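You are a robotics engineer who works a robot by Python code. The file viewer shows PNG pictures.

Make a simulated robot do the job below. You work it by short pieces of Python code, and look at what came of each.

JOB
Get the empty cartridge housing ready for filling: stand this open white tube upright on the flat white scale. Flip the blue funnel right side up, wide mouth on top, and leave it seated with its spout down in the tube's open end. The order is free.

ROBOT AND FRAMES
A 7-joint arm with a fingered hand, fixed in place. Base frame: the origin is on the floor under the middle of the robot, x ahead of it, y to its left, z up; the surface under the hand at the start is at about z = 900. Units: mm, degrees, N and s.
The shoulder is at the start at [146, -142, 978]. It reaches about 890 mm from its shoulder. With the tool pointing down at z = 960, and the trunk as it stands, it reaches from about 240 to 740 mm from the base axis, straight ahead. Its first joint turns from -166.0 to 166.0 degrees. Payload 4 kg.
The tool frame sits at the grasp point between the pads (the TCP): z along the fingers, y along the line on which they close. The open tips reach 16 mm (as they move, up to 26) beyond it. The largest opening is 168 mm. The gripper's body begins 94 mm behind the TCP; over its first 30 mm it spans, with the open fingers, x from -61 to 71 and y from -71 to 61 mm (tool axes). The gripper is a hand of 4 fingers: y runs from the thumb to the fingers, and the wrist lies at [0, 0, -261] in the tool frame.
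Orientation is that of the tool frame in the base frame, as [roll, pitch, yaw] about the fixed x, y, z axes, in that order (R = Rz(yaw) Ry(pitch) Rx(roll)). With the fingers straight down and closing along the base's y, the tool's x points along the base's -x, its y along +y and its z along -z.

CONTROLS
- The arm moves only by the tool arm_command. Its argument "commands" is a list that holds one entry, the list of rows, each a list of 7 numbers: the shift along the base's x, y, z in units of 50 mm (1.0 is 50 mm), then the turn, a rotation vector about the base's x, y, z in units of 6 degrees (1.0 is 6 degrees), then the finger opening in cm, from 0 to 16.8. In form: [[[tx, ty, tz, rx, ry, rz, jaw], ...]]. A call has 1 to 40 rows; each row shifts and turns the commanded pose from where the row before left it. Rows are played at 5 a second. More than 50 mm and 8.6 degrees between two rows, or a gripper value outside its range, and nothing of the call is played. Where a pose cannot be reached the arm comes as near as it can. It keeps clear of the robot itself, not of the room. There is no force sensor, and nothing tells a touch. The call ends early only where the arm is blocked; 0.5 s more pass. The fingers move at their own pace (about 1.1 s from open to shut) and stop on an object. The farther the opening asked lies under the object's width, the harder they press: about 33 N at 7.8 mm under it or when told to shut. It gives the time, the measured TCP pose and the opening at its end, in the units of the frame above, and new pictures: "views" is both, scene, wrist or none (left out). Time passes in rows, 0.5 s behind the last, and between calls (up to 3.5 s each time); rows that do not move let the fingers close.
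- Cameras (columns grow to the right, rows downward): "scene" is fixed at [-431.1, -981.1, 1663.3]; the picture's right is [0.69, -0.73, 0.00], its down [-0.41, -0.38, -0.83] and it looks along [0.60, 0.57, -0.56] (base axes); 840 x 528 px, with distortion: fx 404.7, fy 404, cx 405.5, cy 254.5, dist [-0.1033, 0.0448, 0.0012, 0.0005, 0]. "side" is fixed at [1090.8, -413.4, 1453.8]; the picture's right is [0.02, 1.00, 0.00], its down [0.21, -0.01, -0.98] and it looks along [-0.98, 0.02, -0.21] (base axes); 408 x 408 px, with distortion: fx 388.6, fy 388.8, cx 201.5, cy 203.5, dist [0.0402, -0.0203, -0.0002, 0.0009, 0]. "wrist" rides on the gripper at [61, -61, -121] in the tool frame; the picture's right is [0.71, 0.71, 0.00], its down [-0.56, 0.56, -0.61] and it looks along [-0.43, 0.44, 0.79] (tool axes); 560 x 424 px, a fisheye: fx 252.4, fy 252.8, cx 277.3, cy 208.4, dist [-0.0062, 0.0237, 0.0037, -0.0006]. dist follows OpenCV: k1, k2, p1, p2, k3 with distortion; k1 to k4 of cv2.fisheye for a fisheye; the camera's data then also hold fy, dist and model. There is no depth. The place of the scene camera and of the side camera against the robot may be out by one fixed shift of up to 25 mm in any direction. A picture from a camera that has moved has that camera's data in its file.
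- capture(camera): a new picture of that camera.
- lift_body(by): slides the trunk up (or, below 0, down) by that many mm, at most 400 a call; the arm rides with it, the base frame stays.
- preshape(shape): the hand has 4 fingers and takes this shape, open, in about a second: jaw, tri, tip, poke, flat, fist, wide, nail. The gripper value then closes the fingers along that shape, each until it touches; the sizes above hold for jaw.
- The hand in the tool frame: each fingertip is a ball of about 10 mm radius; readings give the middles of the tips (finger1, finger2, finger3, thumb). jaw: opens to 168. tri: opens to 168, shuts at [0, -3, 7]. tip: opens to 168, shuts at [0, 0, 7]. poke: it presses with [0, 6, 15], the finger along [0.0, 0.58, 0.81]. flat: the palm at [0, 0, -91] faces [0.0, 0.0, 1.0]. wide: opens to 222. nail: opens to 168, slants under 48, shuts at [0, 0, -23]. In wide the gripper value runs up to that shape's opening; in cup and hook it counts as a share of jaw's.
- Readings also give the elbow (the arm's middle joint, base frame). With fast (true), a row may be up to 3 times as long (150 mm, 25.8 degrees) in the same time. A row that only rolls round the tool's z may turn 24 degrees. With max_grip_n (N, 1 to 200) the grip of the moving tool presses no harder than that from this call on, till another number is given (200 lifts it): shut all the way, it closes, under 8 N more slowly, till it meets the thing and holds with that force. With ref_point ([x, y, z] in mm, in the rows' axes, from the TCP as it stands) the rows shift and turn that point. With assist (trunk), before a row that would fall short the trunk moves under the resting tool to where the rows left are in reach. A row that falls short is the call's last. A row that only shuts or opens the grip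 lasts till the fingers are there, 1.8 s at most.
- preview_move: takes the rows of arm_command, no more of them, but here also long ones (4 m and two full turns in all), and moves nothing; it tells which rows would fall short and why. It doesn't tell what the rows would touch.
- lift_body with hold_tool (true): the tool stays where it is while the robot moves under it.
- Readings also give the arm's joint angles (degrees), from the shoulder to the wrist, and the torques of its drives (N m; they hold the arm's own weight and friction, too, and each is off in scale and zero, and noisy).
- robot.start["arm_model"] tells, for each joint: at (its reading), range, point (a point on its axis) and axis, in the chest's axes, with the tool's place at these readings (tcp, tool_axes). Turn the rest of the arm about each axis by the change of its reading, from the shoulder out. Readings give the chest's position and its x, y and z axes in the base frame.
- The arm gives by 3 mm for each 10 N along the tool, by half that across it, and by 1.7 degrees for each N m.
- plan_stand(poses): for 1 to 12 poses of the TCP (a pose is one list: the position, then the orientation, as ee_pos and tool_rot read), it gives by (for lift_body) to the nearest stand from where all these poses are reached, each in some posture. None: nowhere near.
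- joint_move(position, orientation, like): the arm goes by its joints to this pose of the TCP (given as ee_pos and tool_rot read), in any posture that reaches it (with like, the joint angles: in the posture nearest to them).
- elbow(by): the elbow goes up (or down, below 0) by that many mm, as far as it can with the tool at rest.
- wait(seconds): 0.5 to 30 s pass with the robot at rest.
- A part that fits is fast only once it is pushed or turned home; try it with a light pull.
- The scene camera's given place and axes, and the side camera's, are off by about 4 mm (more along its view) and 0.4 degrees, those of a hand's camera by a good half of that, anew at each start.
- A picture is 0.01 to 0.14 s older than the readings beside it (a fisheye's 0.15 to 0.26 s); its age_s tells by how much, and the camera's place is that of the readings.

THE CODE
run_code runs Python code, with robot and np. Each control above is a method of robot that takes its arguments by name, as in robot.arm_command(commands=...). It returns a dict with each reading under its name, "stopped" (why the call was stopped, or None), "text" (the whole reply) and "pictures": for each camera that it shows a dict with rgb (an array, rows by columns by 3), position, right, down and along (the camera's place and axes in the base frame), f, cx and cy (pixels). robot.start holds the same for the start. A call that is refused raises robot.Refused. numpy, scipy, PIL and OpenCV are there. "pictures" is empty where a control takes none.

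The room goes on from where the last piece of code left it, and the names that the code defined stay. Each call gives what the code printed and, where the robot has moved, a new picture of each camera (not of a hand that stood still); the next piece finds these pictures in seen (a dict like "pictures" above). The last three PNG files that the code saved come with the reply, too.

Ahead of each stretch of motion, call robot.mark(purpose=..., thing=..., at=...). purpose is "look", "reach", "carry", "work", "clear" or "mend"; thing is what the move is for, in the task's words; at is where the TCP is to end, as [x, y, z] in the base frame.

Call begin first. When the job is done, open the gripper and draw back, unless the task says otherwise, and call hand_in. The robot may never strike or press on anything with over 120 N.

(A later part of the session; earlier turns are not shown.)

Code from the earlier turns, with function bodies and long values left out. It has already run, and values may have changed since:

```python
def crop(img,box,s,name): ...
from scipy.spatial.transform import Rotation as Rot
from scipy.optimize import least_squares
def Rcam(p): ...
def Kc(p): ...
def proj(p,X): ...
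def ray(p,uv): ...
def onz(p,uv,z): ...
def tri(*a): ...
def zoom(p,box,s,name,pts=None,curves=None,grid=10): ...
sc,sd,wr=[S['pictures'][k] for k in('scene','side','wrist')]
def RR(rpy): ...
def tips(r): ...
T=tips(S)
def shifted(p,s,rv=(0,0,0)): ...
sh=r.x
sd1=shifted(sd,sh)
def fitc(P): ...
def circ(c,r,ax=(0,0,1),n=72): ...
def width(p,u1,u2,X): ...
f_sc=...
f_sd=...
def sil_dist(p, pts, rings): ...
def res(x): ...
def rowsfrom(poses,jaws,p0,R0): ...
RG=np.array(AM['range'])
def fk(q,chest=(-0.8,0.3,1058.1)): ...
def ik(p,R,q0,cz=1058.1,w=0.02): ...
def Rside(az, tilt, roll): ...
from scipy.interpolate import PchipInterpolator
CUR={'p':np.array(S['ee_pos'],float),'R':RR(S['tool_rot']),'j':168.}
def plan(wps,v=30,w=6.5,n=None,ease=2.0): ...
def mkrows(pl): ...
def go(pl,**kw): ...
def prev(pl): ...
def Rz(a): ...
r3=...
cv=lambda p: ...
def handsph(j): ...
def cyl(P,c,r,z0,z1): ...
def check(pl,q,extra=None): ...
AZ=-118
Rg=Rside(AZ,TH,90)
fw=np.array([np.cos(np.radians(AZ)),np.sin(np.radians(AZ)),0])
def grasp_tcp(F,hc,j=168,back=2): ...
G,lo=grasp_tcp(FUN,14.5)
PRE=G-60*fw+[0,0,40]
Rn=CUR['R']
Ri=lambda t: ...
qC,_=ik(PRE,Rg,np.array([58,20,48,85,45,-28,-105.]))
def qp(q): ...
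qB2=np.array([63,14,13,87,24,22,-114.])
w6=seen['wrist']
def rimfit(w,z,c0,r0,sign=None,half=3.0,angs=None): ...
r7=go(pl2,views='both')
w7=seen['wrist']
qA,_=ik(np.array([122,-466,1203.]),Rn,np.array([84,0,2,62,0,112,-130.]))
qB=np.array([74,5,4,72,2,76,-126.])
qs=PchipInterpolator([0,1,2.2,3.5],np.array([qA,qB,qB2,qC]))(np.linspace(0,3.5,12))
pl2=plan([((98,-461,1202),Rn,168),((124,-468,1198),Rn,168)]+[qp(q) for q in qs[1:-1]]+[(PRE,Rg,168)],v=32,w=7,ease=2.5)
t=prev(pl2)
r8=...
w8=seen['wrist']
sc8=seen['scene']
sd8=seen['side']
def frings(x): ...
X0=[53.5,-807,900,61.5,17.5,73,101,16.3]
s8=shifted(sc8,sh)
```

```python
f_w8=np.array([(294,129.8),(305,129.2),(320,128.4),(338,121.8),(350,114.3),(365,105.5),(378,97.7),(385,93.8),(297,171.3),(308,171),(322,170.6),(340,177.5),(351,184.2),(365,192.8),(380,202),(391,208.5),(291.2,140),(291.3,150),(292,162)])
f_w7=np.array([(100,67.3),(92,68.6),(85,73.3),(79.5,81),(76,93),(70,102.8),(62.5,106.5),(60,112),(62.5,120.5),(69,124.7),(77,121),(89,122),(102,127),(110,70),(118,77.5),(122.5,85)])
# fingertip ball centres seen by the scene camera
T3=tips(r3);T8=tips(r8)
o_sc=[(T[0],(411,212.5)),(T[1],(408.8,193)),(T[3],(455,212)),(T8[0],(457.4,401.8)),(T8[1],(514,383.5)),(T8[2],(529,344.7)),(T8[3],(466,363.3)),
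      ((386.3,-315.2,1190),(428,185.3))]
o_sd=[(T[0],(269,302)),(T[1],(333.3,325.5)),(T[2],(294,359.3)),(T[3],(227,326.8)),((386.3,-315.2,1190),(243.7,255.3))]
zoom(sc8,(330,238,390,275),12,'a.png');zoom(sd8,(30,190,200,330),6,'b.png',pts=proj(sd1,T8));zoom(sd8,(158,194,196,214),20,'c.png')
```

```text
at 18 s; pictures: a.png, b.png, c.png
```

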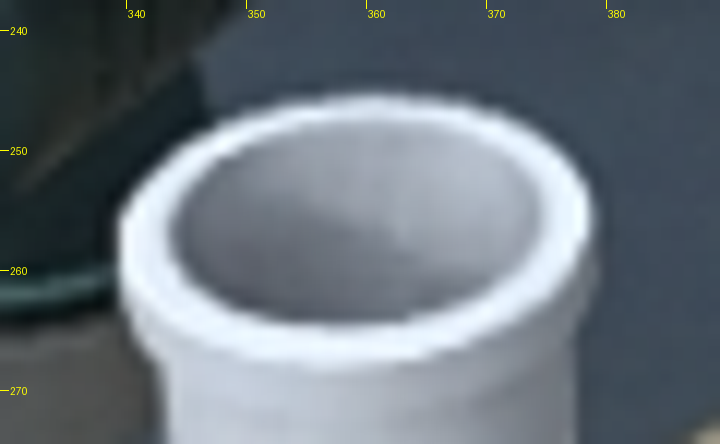

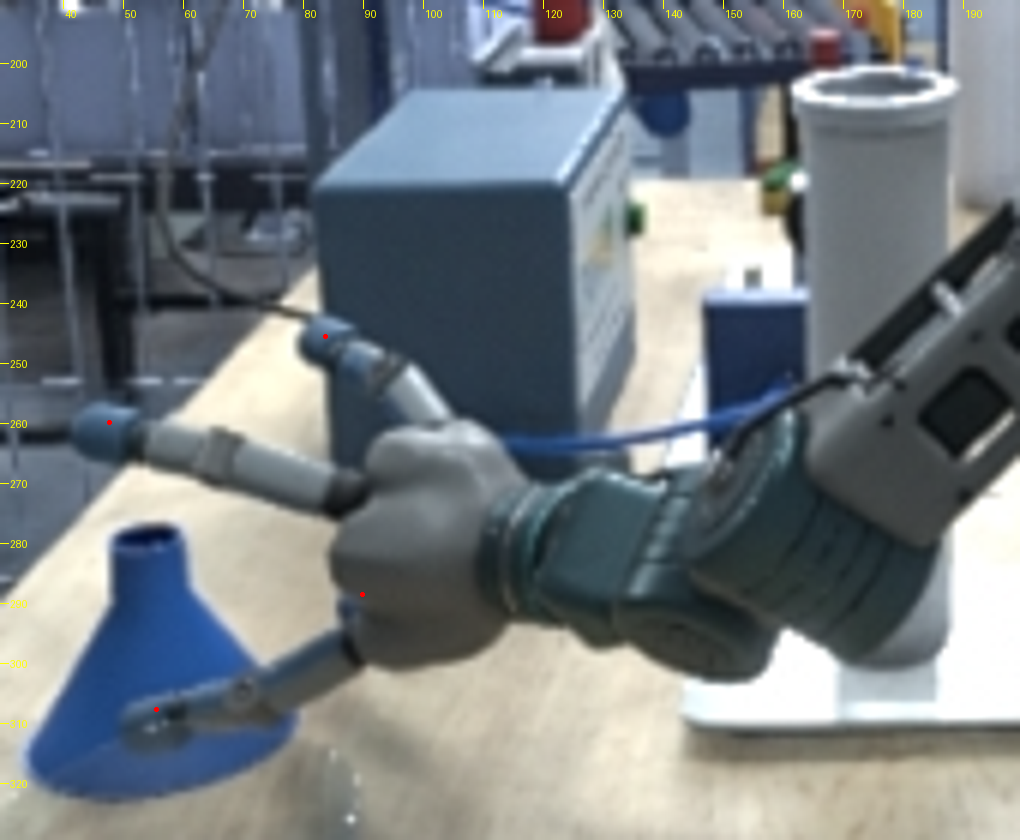

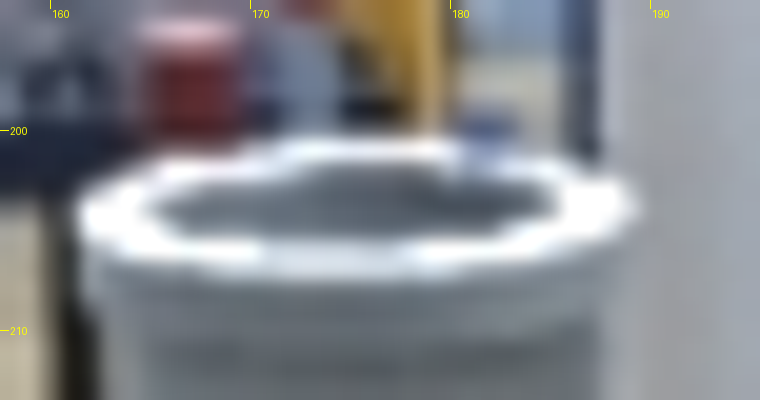

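```python
o_sc+=[((-1,-462,1208.2),(359.2,255.8))]
o_sd+=[((-1,-462,1208.2),(175.3,203.7)),(T8[3],(83,246.5)),(T8[2],(46,261.3)),(T8[1],(54,310.5))]
def wcorr(w,x):
    Rc=Rcam(w); return shifted(w,Rc.T@x[:3],Rc.T@x[3:6])
def cams(x): return shifted(sc,x[8:11],x[11:14]),shifted(sd,x[14:17],x[17:20])
def res(x):
    a,b=cams(x);fr=frings(x);wc=x[20:26]
    return np.r_[sil_dist(a,f_sc,fr)/.7,sil_dist(b,f_sd,fr)/.7,sil_dist(wcorr(w8,wc),f_w8,fr)/.5,sil_dist(wcorr(w7,wc),f_w7,fr)/.7,
        np.concatenate([(proj(a,X)[0]-u)/.8 for X,u in o_sc]),np.concatenate([(proj(b,X)[0]-u)/.9 for X,u in o_sd]),
        (x[8:11]-x[14:17])/5,x[11:14]/.4,x[17:20]/.4,wc[:3]/1.2,wc[3:]/.25,(x[2]-900)/1.5]
def njac(f,h): return lambda x:np.array([(f(x+e*hh)-f(x-e*hh))/(2*hh) for e,hh in zip(np.eye(len(x)),h)]).T
x0=np.r_[X0,sh,0,0,0,sh,0,0,0,np.zeros(6)]
h=[.2]*8+([.3]*3+[.03]*3)*3
r=least_squares(res,x0,jac=njac(res,h));XF=r.x
print('funnel',XF[:8],'scene',XF[8:14],'side',XF[14:20],'wrist',XF[20:]);print('rms',np.sqrt((r.fun**2).mean()),'sd',np.sqrt(np.diag(np.linalg.inv(r.jac.T@r.jac)))[:8])
print('half angle',np.degrees(np.arctan((XF[3]-XF[4])/XF[5])))
SCc,SDc=cams(XF)
zoom(w8,(280,70,440,230),5,'a.png',curves=[proj(wcorr(w8,XF[20:]),c) for c in frings(XF)])
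zoom(w8,(100,50,480,320),3,'b.png',pts=proj(wcorr(w8,XF[20:]),T8),grid=20)
```

```text
funnel [  49.2 -812.2  898.7   61.8   17.8   73.3  102.6   17.1] scene [  4.4 -11.1   1.   -0.3   0.2  -0.2] side [10.4 -7.3 -4.9 -0.4 -0.3 -0.4] wrist [-2.6  0.5  0.9 -0.1 -0.2  0.1]
rms 0.8321641148395194 sd [0.9 0.8 0.9 0.3 0.4 1.1 0.6 0.3]
half angle 30.98004255967621
at 18 s; pictures: a.png, b.png
```

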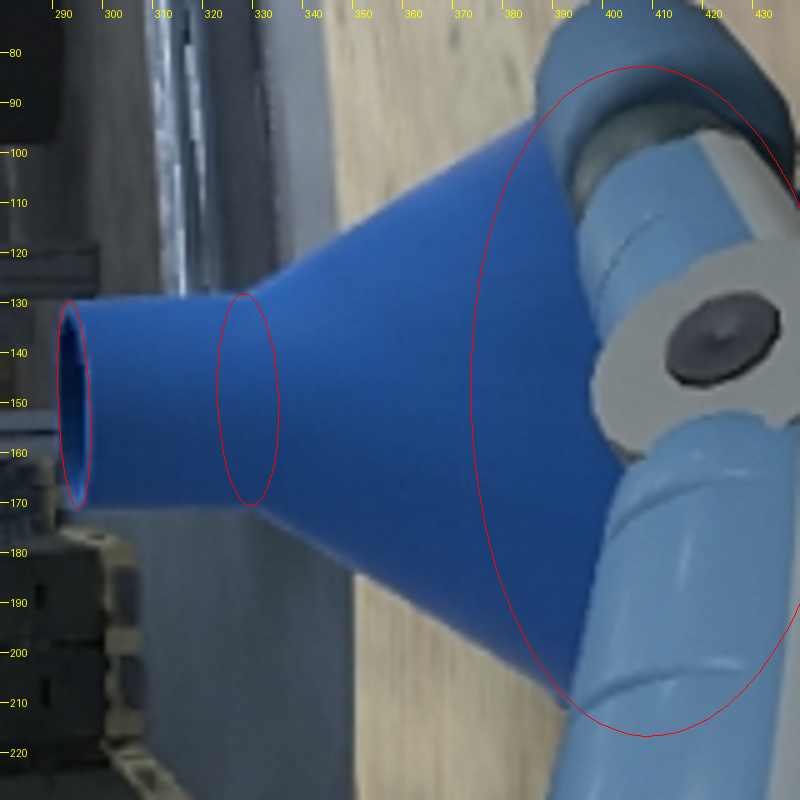

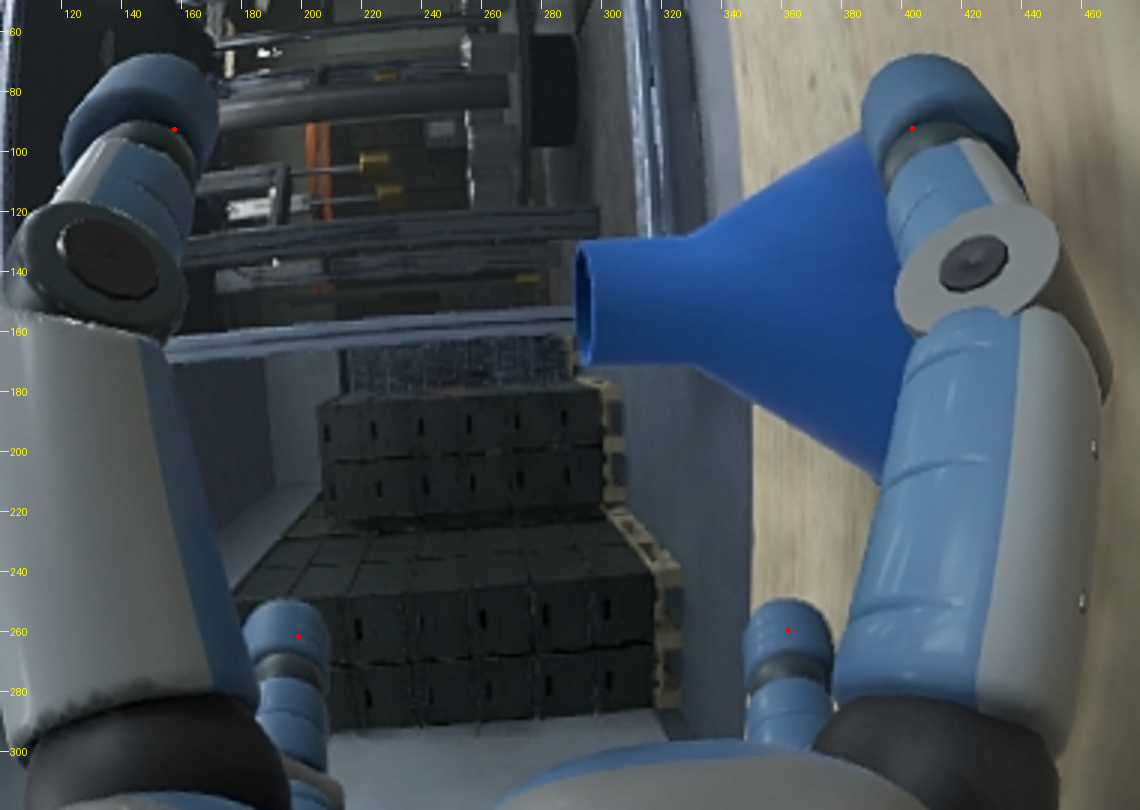

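```python
FUN=np.array([49.2,-812.2]);TZ=898.5
G,lo=grasp_tcp(FUN,16.8,j=164,back=1.5);print(G)
Gc=G+np.array([0.7,-0.5,0])
pl=plan([(Gc-18*fw+[0,0,20],Rg,168),(Gc-2*fw+[0,0,8],Rg,164),(Gc,Rg,164)],v=14,ease=2.5)
pl=(pl[0],[164.]*len(pl[1]))
t=prev(pl)
if 'every row is in reach' in t:
    r9=go(pl,views='both');print(tips(r9))
```

```text
[  48.6 -813.3  979.9]
9 rows: every row is in reach
fingertips at the last pose, as now bent (base frame): [[-9.0, -783.0, 914.0], [107.0, -845.0, 914.0], [102.0, -856.0, 1045.0], [-15.0, -795.0, 1044.0]]
time: 20.2
ee_pos: [50.0, -813.1, 979.2]
tool_rot: [-98.3, 45.1, 146.1]
gripper_width: 164.6
shape: jaw
fingertips: [[91.0, -0.3, 7.4], [0.2, 91.1, 6.3], [-91.4, 0.6, 7.0], [0.8, -90.3, 6.9]]
joint angles: [59.3, 20.4, 55.0, 83.2, 45.9, -30.9, -102.2]
joint torques: [0.47, 0.01, -18.21, -6.21, 1.09, -1.1, -0.07]
elbow: [185.7, -374.2, 1176.8]
joints allow a turn about the tool's z of: [290.0, -70.0]
trunk travel left (down, up): [-542.0, 48.0]
chest position: [-0.8, 0.2, 1058.4]
chest axes: [[1.0, 0.0, 0.0], [0.0, 1.0, 0.0002], [0.0, -0.0002, 1.0]]
err pos [ 0.7  0.7 -0.7] rot [-0.3 -0.3 -0. ]
[[  -7.  -783.7  914.2]
 [ 107.3 -843.3  914.8]
 [ 100.7 -855.4 1042.8]
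 [ -13.5 -794.4 1041. ]]
at 20 s; pictures: scene, wrist, side
```

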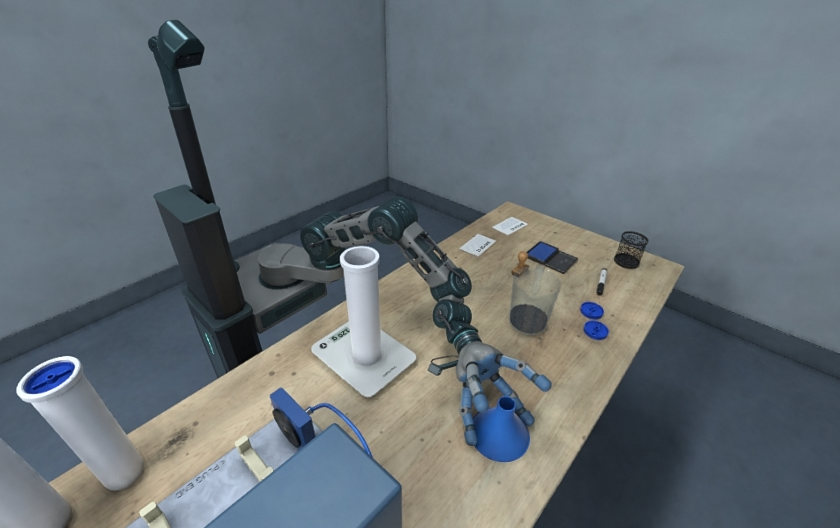

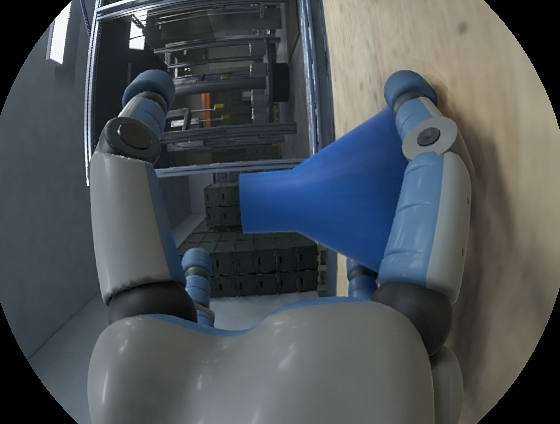

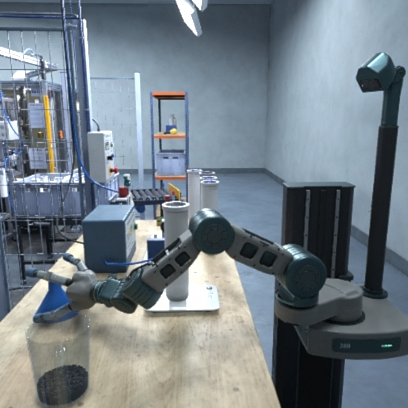

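```python
w9=seen['wrist'];sc9=seen['scene']
WC=XF[20:].copy()
zoom(w9,(220,50,480,320),4,'a.png',curves=[proj(wcorr(w9,WC),c) for c in frings(XF)],pts=proj(wcorr(w9,WC),tips(r9)),grid=20)
zoom(sc9,(450,365,560,470),9,'b.png',curves=[proj(SCc,c) for c in frings(XF)],pts=proj(SCc,tips(r9)))
```

```text
at 20 s; pictures: a.png, b.png
```

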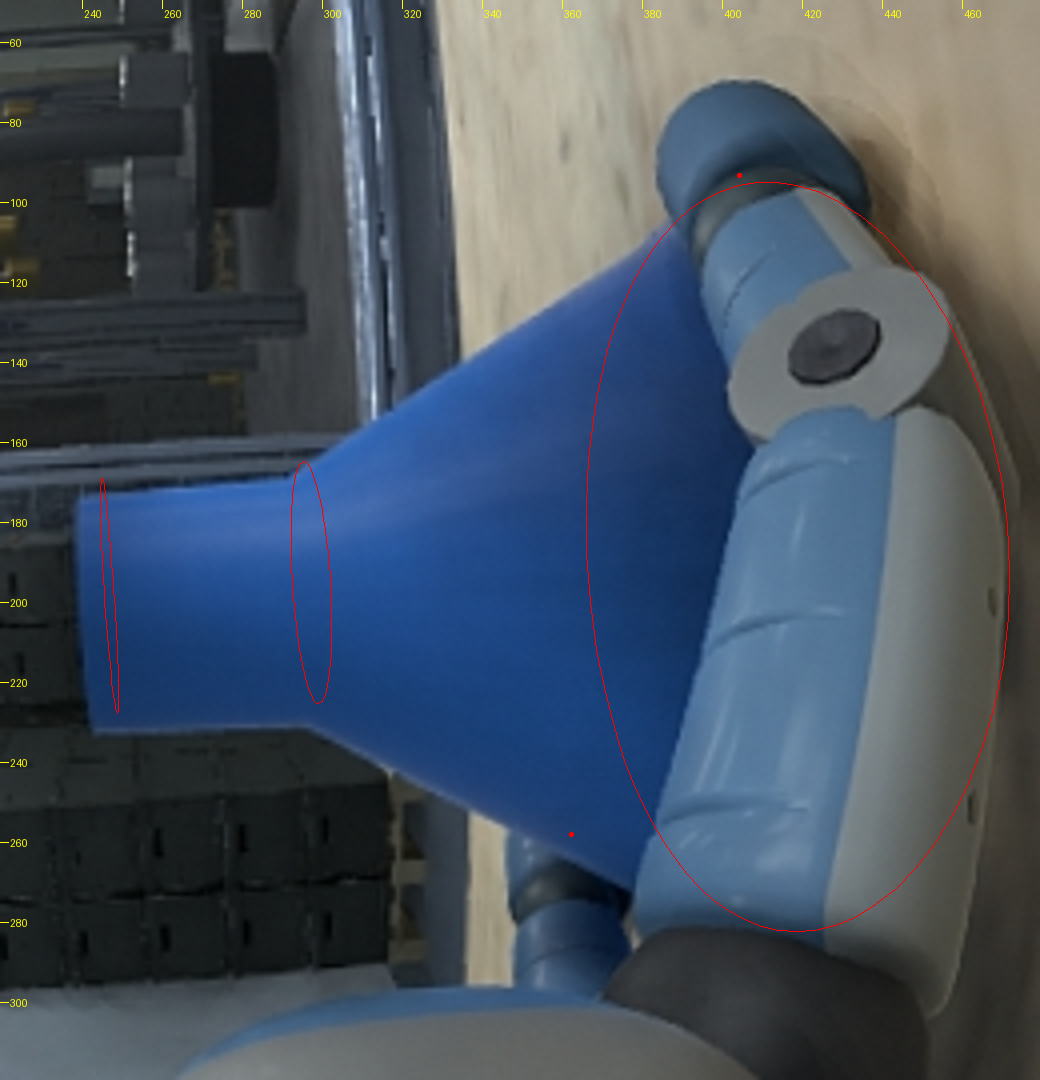

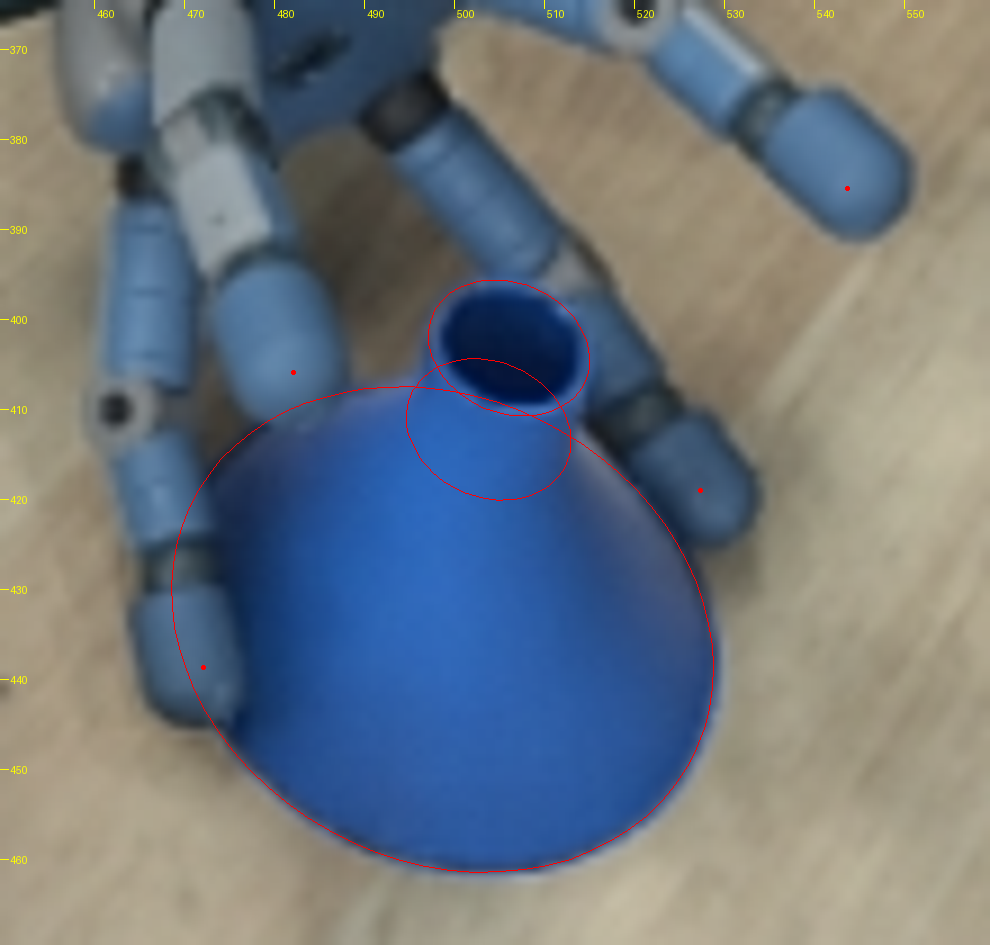

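```python
from scipy.ndimage import map_coordinates,gaussian_filter
def snap(w,pts,nrm,half=3):
    im=w['rgb'].astype(float);g=gaussian_filter(im[...,2]-im[...,0],.6);out=[]
    for p_,n_ in zip(np.array(pts,float),np.array(nrm,float)):
        n_=n_/np.linalg.norm(n_);t=np.linspace(-half,half,61);uv=p_+t[:,None]*n_
        v=map_coordinates(g,[uv[:,1],uv[:,0]],order=1);m=(v[:5].mean()+v[-5:].mean())/2
        out.append(uv[np.abs(v-m).argmin()])
    return np.array(out)
f_w9=snap(w9,[(245,172.3),(265,170.8),(285,169),(320,151),(340,137.5),(360,124.5),(380,111),(247,232.3),(265,231.8),(288,231),(320,242.5),(330,247.3),(342,253.5),(238.3,182),(239,200),(241,220)],
   [(0,1)]*3+[(.55,.83)]*4+[(0,1)]*3+[(-.45,.89)]*3+[(1,0)]*3)
print(f_w9)
T9=tips(r9);mid=T9[:2].mean(0);lat=np.cross([0,0,1],fw)
for k in(0,.5,1):
    wk=wcorr(w9,WC*k)
    f=lambda x:sil_dist(wk,f_w9,frings(np.r_[x,XF[3:8]]))
    r=least_squares(f,XF[:3],jac=njac(f,[.2]*3));d=r.x-mid
    print(k,r.x,'fwd,lat,up of tips mid',round(d@fw,1),round(d@lat,1),round(d[2],1),'rms',r.fun.std().round(2))
    wk=wcorr(w8,WC*k)
    f=lambda x:sil_dist(wk,f_w8,frings(np.r_[x,XF[3:8]]))
    r=least_squares(f,XF[:3],jac=njac(f,[.2]*3));print('   w8',r.x)
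```

```text
[[245.  173.2]
 [265.  171.3]
 [285.  169.4]
 [319.6 150.4]
 [339.8 137.2]
 [359.9 124.3]
 [380.  111. ]
 [247.  232.6]
 [265.  232. ]
 [288.  231.3]
 [319.7 243.1]
 [329.7 247.9]
 [341.8 253.9]
 [238.6 182. ]
 [239.  200. ]
 [240.6 220. ]]
0 [  50.7 -808.5  898.8] fwd,lat,up of tips mid -4.6 -1.9 -15.7 rms 0.23
   w8 [  48.2 -811.   895.3]
0.5 [  51.1 -809.   900.3] fwd,lat,up of tips mid -4.4 -1.3 -14.2 rms 0.23
   w8 [  48.7 -811.6  896.9]
1 [  51.4 -809.5  901.8] fwd,lat,up of tips mid -4.1 -0.7 -12.7 rms 0.24
   w8 [  49.2 -812.1  898.6]
at 20 s; pictures: none, as the robot has not moved
```

```python
r10=go(([(CUR['p'],CUR['R'])],[144.]),max_grip_n=6,views='both');print(tips(r10))
def fitfun(w,x0,pts): 
    f=lambda x:sil_dist(wcorr(w,WC*.5),pts,frings(np.r_[x,XF[3:8]]))
    return least_squares(f,x0,jac=njac(f,[.2]*3)).x
```

```text
time: 21.4
ee_pos: [49.8, -813.4, 979.5]
tool_rot: [-98.3, 45.1, 146.2]
gripper_width: 144.3
shape: jaw
fingertips: [[80.4, -0.1, 7.0], [-0.2, 81.6, 6.7], [-81.0, -0.7, 7.0], [0.2, -82.3, 7.6]]
joint angles: [59.3, 20.3, 55.0, 83.1, 45.8, -30.9, -102.3]
joint torques: [0.21, -0.21, -17.29, -5.8, 1.04, -0.92, 0.0]
elbow: [185.7, -374.2, 1176.8]
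joints allow a turn about the tool's z of: [290.0, -70.0]
trunk travel left (down, up): [-542.0, 48.0]
chest position: [-0.8, 0.3, 1058.5]
chest axes: [[1.0, 0.0, 0.0], [0.0, 1.0, 0.0001], [0.0, -0.0001, 1.0]]
err pos [ 0.5  0.4 -0.4] rot [-0.3 -0.3  0.1]
[[  -0.7 -788.   921.9]
 [ 100.9 -841.4  922. ]
 [  93.6 -851.2 1036.7]
 [  -8.4 -797.8 1036.1]]
at 21 s; pictures: scene, wrist, side
```

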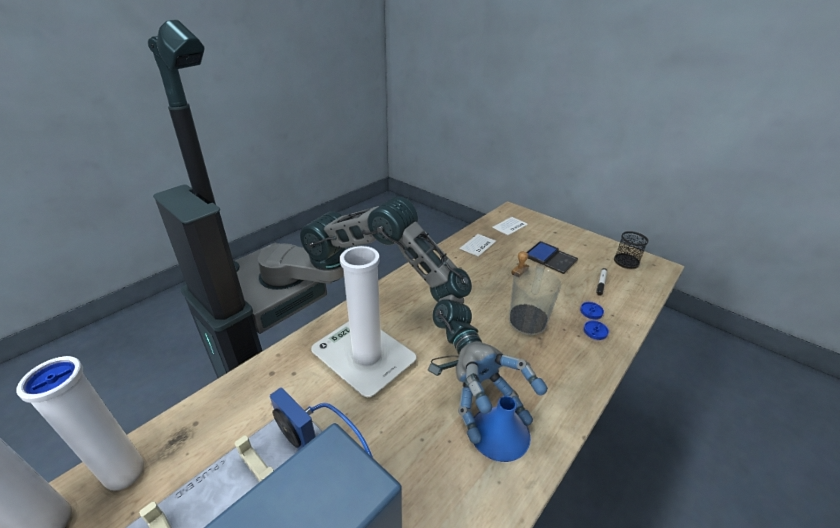

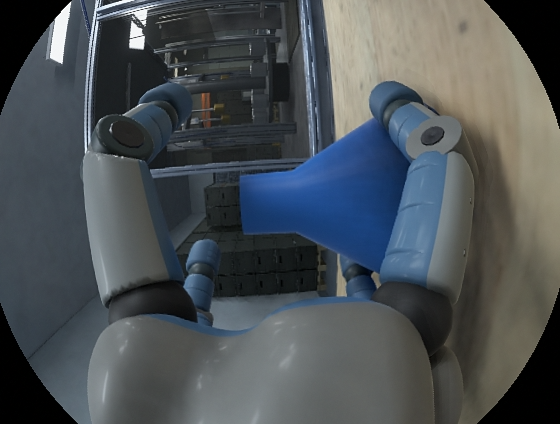

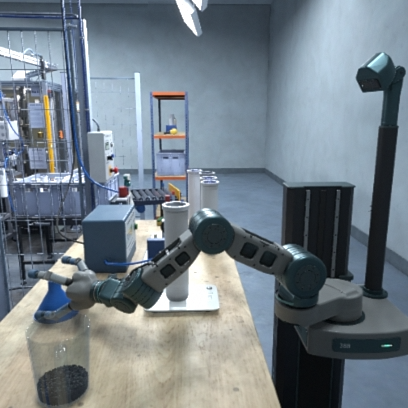

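```python
w10=seen['wrist']
p=CUR['p'].copy()
r11=go(([(p-[0,0,2],Rg),(p-[0,0,3.5],Rg),(p-[0,0,3.5],Rg),(p-[0,0,3.5],Rg)],[144.,144.,138.,138.]),views='both');print(tips(r11))
```

```text
time: 23.4
ee_pos: [49.3, -813.1, 977.9]
tool_rot: [-97.9, 44.8, 146.4]
gripper_width: 138.8
shape: jaw
fingertips: [[79.9, 0.0, 6.3], [-0.3, 79.9, 6.0], [-77.5, 0.5, 7.1], [-0.1, -79.4, 7.8]]
joint angles: [59.3, 20.3, 55.7, 82.6, 46.3, -31.2, -102.0]
joint torques: [0.28, 0.29, -13.86, -3.08, 0.5, 0.28, -0.12]
elbow: [188.3, -379.7, 1176.0]
joints allow a turn about the tool's z of: [290.0, -70.0]
trunk travel left (down, up): [-542.0, 48.0]
chest position: [-0.8, 0.7, 1058.5]
chest axes: [[1.0, 0.0, 0.0], [0.0, 1.0, -0.0004], [0.0, 0.0004, 1.0]]
err pos [-0.   0.7  1.5] rot [-0.4  0.1 -0. ]
[[  -0.9 -787.3  921. ]
 [  99.2 -840.2  921.4]
 [  92.1 -849.9 1031.5]
 [  -6.5 -798.4 1033. ]]
at 23 s; pictures: scene, wrist, side
```

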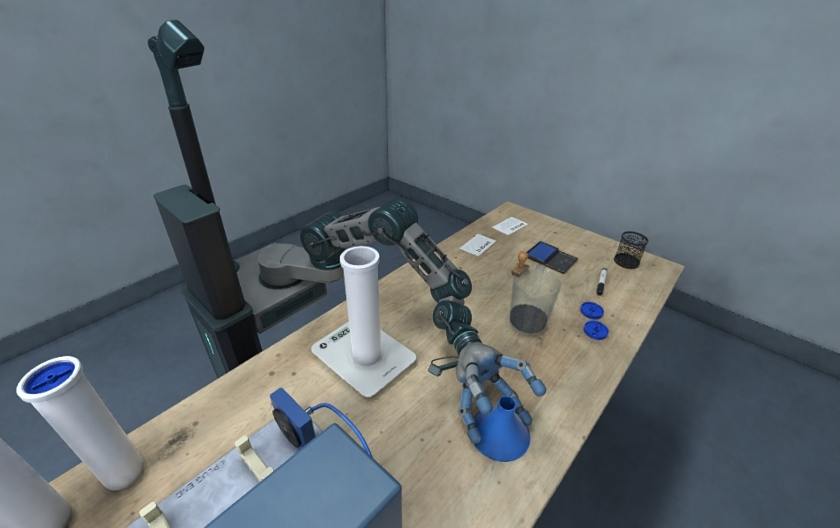

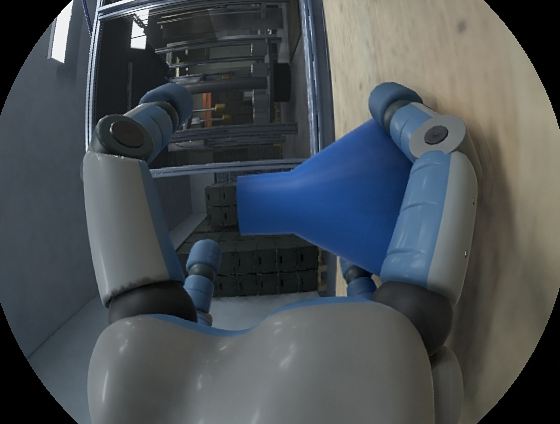

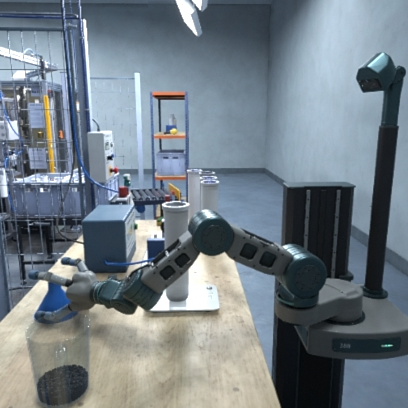

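```python
w11=seen['wrist']
robot.mark(purpose='carry',thing='blue funnel',at=[-1,-462,1180])
pl=plan([(CUR['p']+[0,0,16],Rg,138)],n=4)
r12=go(pl,views='both');print(tips(r12))
zoom(r12['pictures']['wrist'],(200,50,480,320),3,'a.png',grid=20)
```

```text
time: 24.6
ee_pos: [47.6, -813.7, 991.0]
tool_rot: [-98.3, 44.5, 146.4]
gripper_width: 139.2
shape: jaw
fingertips: [[78.0, -0.3, 6.6], [-0.8, 77.3, 7.1], [-77.5, 0.5, 7.1], [-0.1, -79.4, 7.8]]
joint angles: [59.5, 20.2, 53.1, 83.8, 45.3, -30.1, -103.6]
joint torques: [0.19, 0.25, -18.7, -6.14, 1.15, -1.24, 0.04]
elbow: [185.7, -372.7, 1185.7]
joints allow a turn about the tool's z of: [290.0, -70.0]
trunk travel left (down, up): [-542.0, 48.0]
chest position: [-0.8, 0.2, 1058.4]
chest axes: [[1.0, 0.0, 0.0], [0.0, 1.0, 0.0002], [0.0, -0.0002, 1.0]]
err pos [-1.7  0.1 -1.4] rot [0.  0.2 0.3]
[[  -2.  -788.6  935.9]
 [  95.6 -840.6  936.3]
 [  90.7 -850.7 1044.2]
 [  -8.2 -799.7 1046.3]]
at 25 s; pictures: scene, wrist, side, a.png
```

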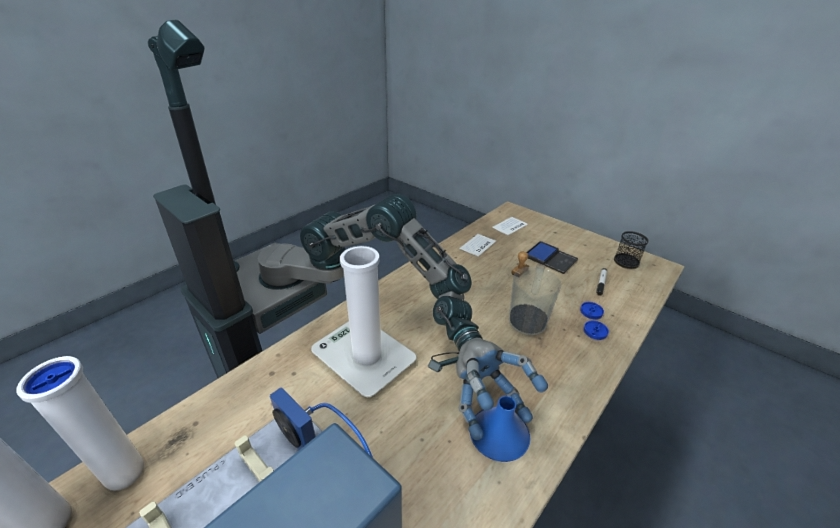

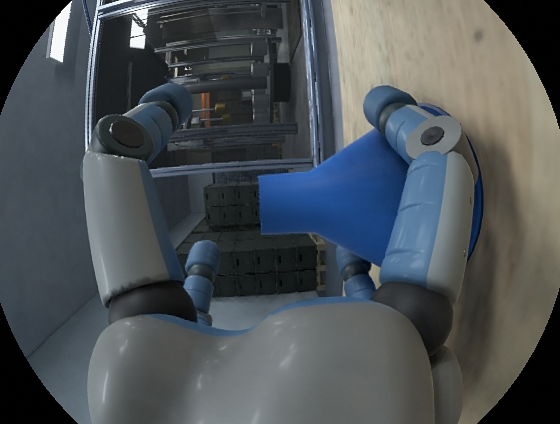

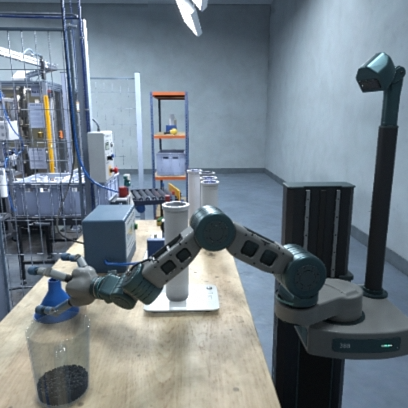

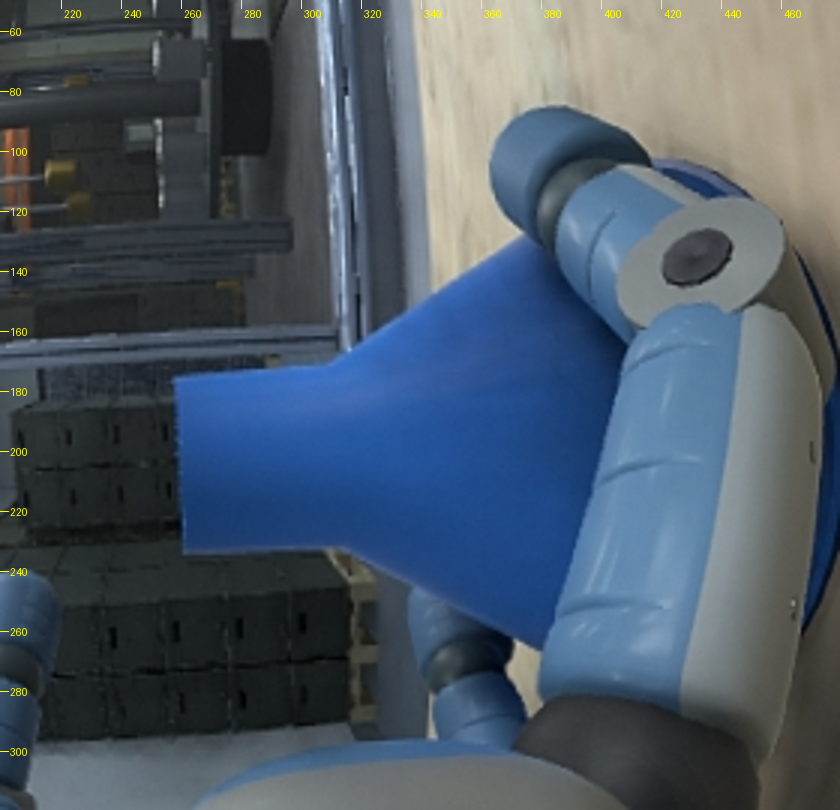

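```python
w12=seen['wrist']
f_w12=snap(w12,[(265,174.5),(285,173),(303,171.5),(325,161),(345,147.5),(368,132.5),(268,233.3),(288,233),(306,232.6),(322,236),(332,241),(258.5,185),(259.3,205),(260,222)],[(0,1)]*3+[(.55,.83)]*3+[(0,1)]*3+[(-.45,.89)]*2+[(1,0)]*3)
F12=fitfun(w12,XF[:3],f_w12);print('funnel now',F12)
BETA=np.degrees(np.arctan((61.8-17.1)/102.6));print(BETA)
def dirv(az,t=0): a,t=np.radians([az,t]);return np.array([np.cos(a)*np.cos(t),np.sin(a)*np.cos(t),-np.sin(t)])
def ikm(p,R,q0,cz):
    # IK that keeps away from the limits
    ch=np.array([-0.8,0.3,cz]);mid=RG.mean(1);half=(RG[:,1]-RG[:,0])/2
    def f(q):
        a,b,_,_=fk(q,ch); return np.r_[a-p,np.degrees(Rot.from_matrix(b@R.T).as_rotvec())*3,.004*(q-q0),.6*((q-mid)/half)**4]
    r=least_squares(f,np.clip(q0,RG[:,0]+.01,RG[:,1]-.01),bounds=(RG[:,0],RG[:,1]));return r.x,np.linalg.norm(r.fun[:6])
for cz in(1058.3,1106):
  for P,az in[((200,-620),-80),((200,-620),-95),((170,-660),-95),((170,-660),-110),((130,-690),-115),((240,-580),-75),((240,-580),-95)]:
    d=dirv(az);pin=np.r_[P,923.]
    R1=Rside(az,92,90);t1=pin+27*d+[0,0,7]
    q1,e1=ikm(t1,R1,np.array([70,5,30,70,0,70,-135.]),cz)
    M=pin-83*dirv(az,BETA);R2=Rside(az,32,90);t2=M+[0,0,15]
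    q2,e2=ikm(t2,R2,np.array([40,40,30,120,20,-20,-125.]),cz);q3,e3=ikm(t2-45*dirv(az,32),R2,q2,cz)
    print(cz,P,az,'lay',q1.round(),round(e1),'grasp',q2.round(),round(e2),'pre',q3.round(),round(e3),'wrist',fk(q3,(-.8,.3,cz))[2][5].round())
```

```text
funnel now [  51.3 -809.6  902.8]
23.54143339525039
1058.3 (200, -620) -80 lay [  80.   -3.   48.   53.   -1.   81. -131.] 0 grasp [   9.  101.   15.  125.  -26.  -13. -158.] 0 pre [  -0.  113.   10.  126.  -28.   -9. -158.] 0 wrist [ 142. -290. 1133.]
1058.3 (200, -620) -95 lay [  76.    3.   47.   54.   -3.   81. -116.] 0 grasp [   7.   81.   13.  127.    6.  -18. -129.] 0 pre [  -7.   94.   10.  126.    7.  -13. -129.] 0 wrist [ 229. -286. 1133.]
1058.3 (170, -660) -95 lay [  81.   -0.   68.   15.    3.   98. -124.] 1 grasp [  20.   74.   14.  126.    2.  -18. -134.] 0 pre [   6.   89.   10.  125.    0.  -13. -135.] 0 wrist [ 199. -326. 1133.]
1058.3 (170, -660) -110 lay [  81.   -0.   65.   22.   11.   95. -116.] 0 grasp [  20.   53.   19.  120.   31.  -10. -108.] 0 pre [   9.   63.   15.  120.   32.   -6. -109.] 0 wrist [ 285. -345. 1133.]
1058.3 (130, -690) -115 lay [  85.   -1.   69.   14.    4.   95. -109.] 12 grasp [  29.   46.   22.  116.   34.   -7. -106.] 0 pre [  20.   52.   17.  118.   35.   -4. -107.] 0 wrist [ 272. -386. 1133.]
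1058.3 (240, -580) -75 lay [  77.   -6.   39.   67.   -1.   75. -131.] 0 grasp [  -2.  110.   15.  127.  -29.  -13. -161.] 0 pre [ -10.  121.    9.  128.  -30.   -8. -161.] 0 wrist [ 153. -256. 1133.]
1058.3 (240, -580) -95 lay [  71.    4.   39.   69.   -3.   75. -113.] 0 grasp [  -5.   83.   13.  128.   15.  -17. -122.] 0 pre [ -19.   95.   10.  126.   16.  -12. -121.] 0 wrist [ 269. -246. 1133.]
1106 (200, -620) -80 lay [  80.   -3.   50.   59.   -0.   73. -131.] 0 grasp [   4.  105.   25.  123.  -27.  -20. -162.] 0 pre [  -5.  117.   20.  124.  -27.  -17. -161.] 0 wrist [ 142. -290. 1133.]
1106 (200, -620) -95 lay [  76.    4.   49.   60.   -2.   73. -117.] 0 grasp [   6.   82.   22.  128.    7.  -27. -128.] 0 pre [  -9.   96.   18.  126.    7.  -22. -128.] 0 wrist [ 229. -286. 1133.]
1106 (170, -660) -95 lay [  80.    2.   63.   34.   -5.   84. -118.] 0 grasp [  19.   75.   22.  127.    2.  -27. -133.] 0 pre [   4.   91.   19.  125.    0.  -22. -135.] 0 wrist [ 199. -326. 1133.]
1106 (170, -660) -110 lay [  79.    4.   61.   38.   -7.   83. -102.] 0 grasp [  19.   55.   27.  121.   32.  -17. -103.] 0 pre [   7.   66.   23.  120.   32.  -13. -105.] 0 wrist [ 285. -345. 1133.]
1106 (130, -690) -115 lay [  85.   -1.   74.   14.    4.   92. -109.] 7 grasp [  28.   47.   30.  116.   34.  -14. -102.] 0 pre [  18.   55.   25.  118.   35.  -11. -102.] 0 wrist [ 272. -386. 1133.]
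1106 (240, -580) -75 lay [  78.   -6.   42.   72.   -0.   68. -131.] 0 grasp [  -6.  114.   25.  124.  -29.  -20. -165.] 0 pre [ -15.  125.   19.  127.  -30.  -16. -164.] 0 wrist [ 153. -256. 1133.]
1106 (240, -580) -95 lay [  71.    4.   42.   73.   -2.   67. -114.] 0 grasp [  -6.   84.   21.  129.   16.  -26. -119.] 0 pre [ -21.   96.   18.  127.   17.  -20. -118.] 0 wrist [ 269. -246. 1133.]
at 25 s; pictures: none, as the robot has not moved
```

```python
FUN=np.array([51.2,-809.6])
Rs=Rside(AZ,-3,90)
def pairmid(R,r,zt=6.5):
    T=np.array([[r,0,zt],[0,r,zt]])@R.T; return T.mean(0)   # finger1 and finger2
GS=np.r_[FUN,985.]+1.0*fw-pairmid(Rs,38.5);print(GS)
pl=plan([(GS+[0,0,-6],Rside(AZ,0,90),110),(GS,Rs,84)],n=5)
check(pl,r12['joint angles']);t=prev(pl)
if 'every row is in reach' in t:
    robot.mark(purpose='mend',thing='blue funnel',at=[float(v) for v in GS.round(1)])
    r13=go(pl,views='both',max_grip_n=20);print(tips(r13))
```

```text
[  54.4 -803.5 1011.8]
0 [  50. -812.  994.] [  59.   20.   53.   84.   46.  -30. -103.] 0.0 tube (143, 103) jug (140, 101) table 30 
1 [  53. -806. 1000.] [  58.   21.   54.   84.   49.  -33. -101.] 0.0 tube (139, 107) jug (138, 100) table 37 
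2 [  54. -803. 1006.] [ 57.  22.  55.  84.  51. -36. -99.] 0.0 tube (136, 109) jug (138, 98) table 42 
3 [  54. -803. 1010.] [ 56.  22.  57.  83.  53. -38. -97.] 0.0 tube (137, 109) jug (138, 96) table 45 
4 [  54. -803. 1012.] [ 56.  23.  57.  83.  54. -39. -97.] 0.0 tube (137, 109) jug (138, 95) table 46 
5 rows: every row is in reach
fingertips at the last pose, as now bent (base frame): [[1.0, -786.0, 957.0], [98.0, -837.0, 958.0], [101.0, -832.0, 1067.0], [3.0, -780.0, 1068.0]]
time: 26.0
ee_pos: [53.5, -801.9, 1011.9]
tool_rot: [-85.4, 44.8, 155.0]
gripper_width: 83.6
shape: jaw
fingertips: [[51.7, -0.6, 6.1], [0.2, 50.7, 7.2], [-50.5, 0.3, 5.3], [0.2, -50.8, 5.5]]
joint angles: [56.1, 22.8, 57.1, 83.0, 54.3, -39.0, -96.5]
joint torques: [0.04, 0.14, -18.4, -5.76, 1.4, -1.09, -0.02]
elbow: [199.9, -371.3, 1170.9]
joints allow a turn about the tool's z of: [290.0, -80.0]
trunk travel left (down, up): [-542.0, 48.0]
chest position: [-0.7, 0.2, 1058.4]
chest axes: [[1.0, 0.0, -0.0001], [0.0, 1.0, 0.0002], [0.0001, -0.0002, 1.0]]
err pos [-0.9  1.6  0.1] rot [-0.2  0.2 -0.3]
[[  17.  -791.5  976.2]
 [  80.5 -826.9  976.3]
 [  83.7 -821.8 1047.6]
 [  20.2 -787.9 1048. ]]
at 26 s; pictures: scene, wrist, side
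```

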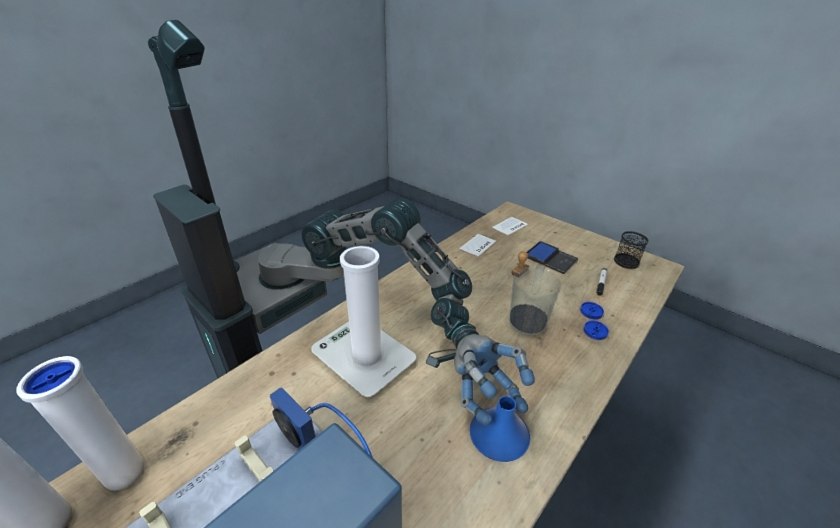

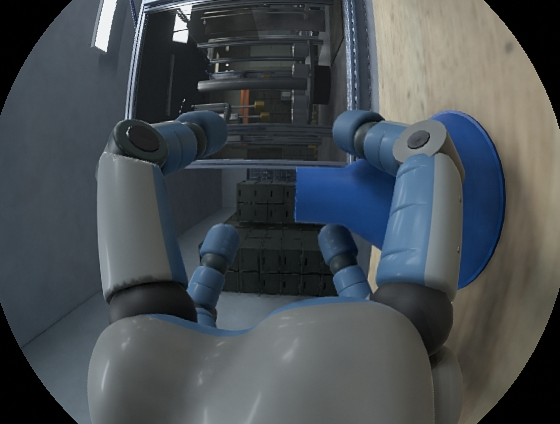

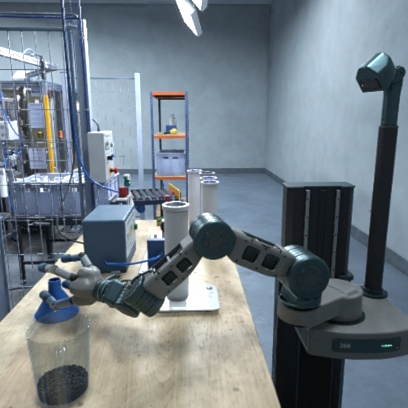

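```python
w13=seen['wrist'];T13=tips(r13)
XN=np.r_[FUN,901.5,XF[3:8]]
w=wcorr(w13,WC*.5)
zoom(w13,(270,90,520,300),4,'a.png',curves=[proj(w,c) for c in frings(XN)]+[proj(w,np.linspace(T13[0],T13[1],10))]+[proj(w,np.linspace(np.r_[FUN,960],np.r_[FUN,1004],5))],pts=proj(w,T13),grid=20)
zoom(seen['scene'],(450,355,560,470),8,'b.png',curves=[proj(SCc,c) for c in frings(XN)],pts=proj(SCc,T13))
```

```text
at 26 s; pictures: a.png, b.png
```

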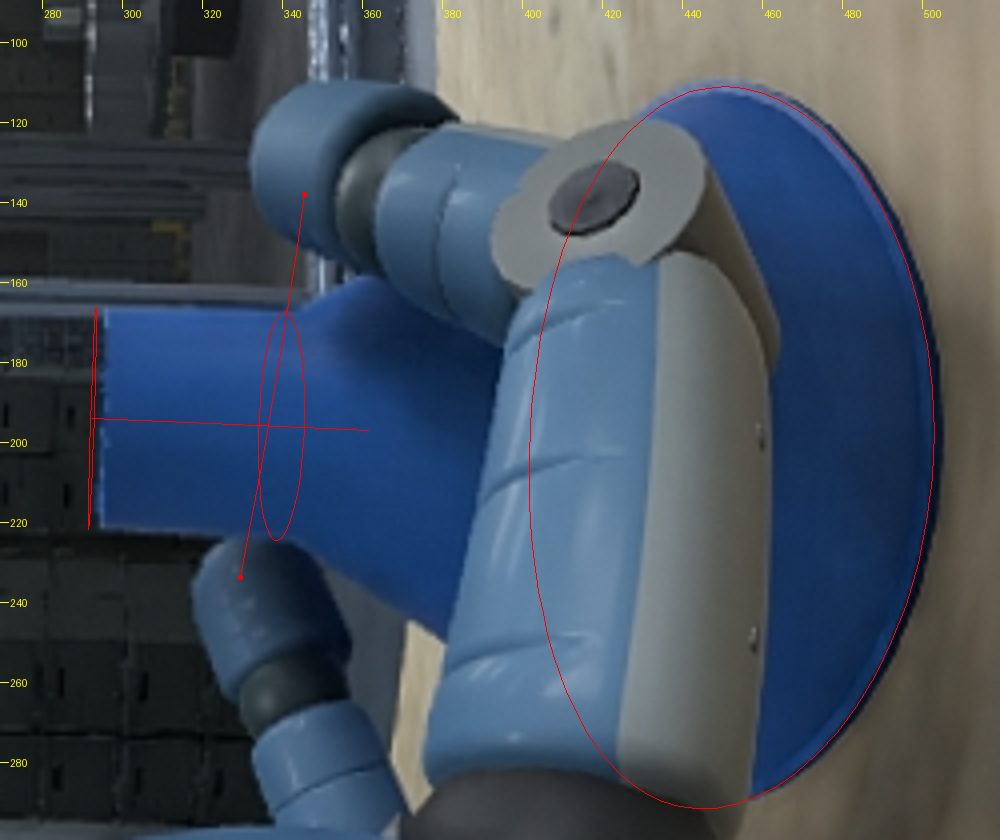

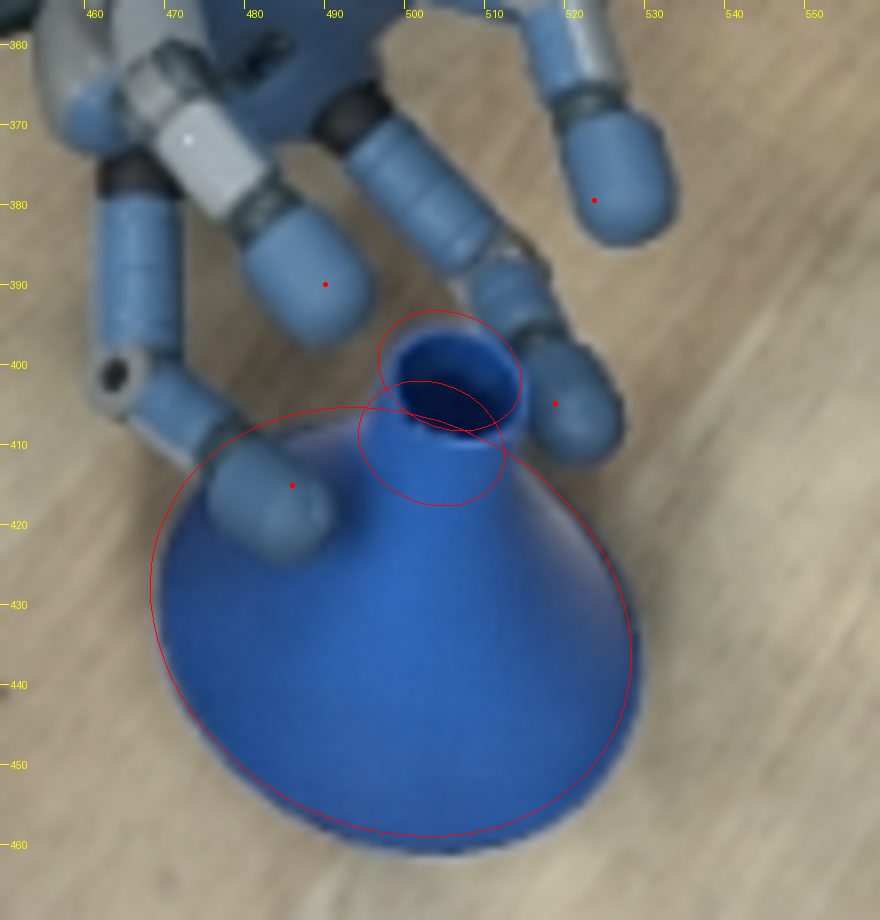

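```python
r14=go(([(CUR['p'],CUR['R'])],[42.]),views='both',max_grip_n=20);print(tips(r14))
zoom(r14['pictures']['wrist'],(180,70,520,320),3,'a.png',grid=20)
```

```text
time: 28.9
ee_pos: [54.0, -801.4, 1011.5]
tool_rot: [-85.3, 44.8, 155.1]
gripper_width: 47.6
shape: jaw
fingertips: [[34.1, 0.2, 6.3], [-0.4, 34.1, 6.1], [-13.3, 0.2, -3.3], [-0.1, -19.6, -0.5]]
joint angles: [55.9, 22.9, 57.1, 83.0, 54.4, -39.1, -96.4]
joint torques: [0.21, -0.19, -18.69, -5.95, 1.44, -1.14, -0.03]
elbow: [199.9, -371.3, 1170.9]
joints allow a turn about the tool's z of: [290.0, -80.0]
trunk travel left (down, up): [-542.0, 48.0]
chest position: [-0.8, 0.2, 1058.4]
chest axes: [[1.0, 0.0, 0.0], [0.0, 1.0, 0.0002], [0.0, -0.0002, 1.0]]
err pos [-0.4  2.1 -0.3] rot [-0.2  0.2 -0.2]
[[  29.2 -796.8  987.7]
 [  71.9 -819.5  988. ]
 [  64.2 -802.5 1020.5]
 [  42.5 -793.7 1025.4]]
at 29 s; pictures: scene, wrist, side, a.png
```

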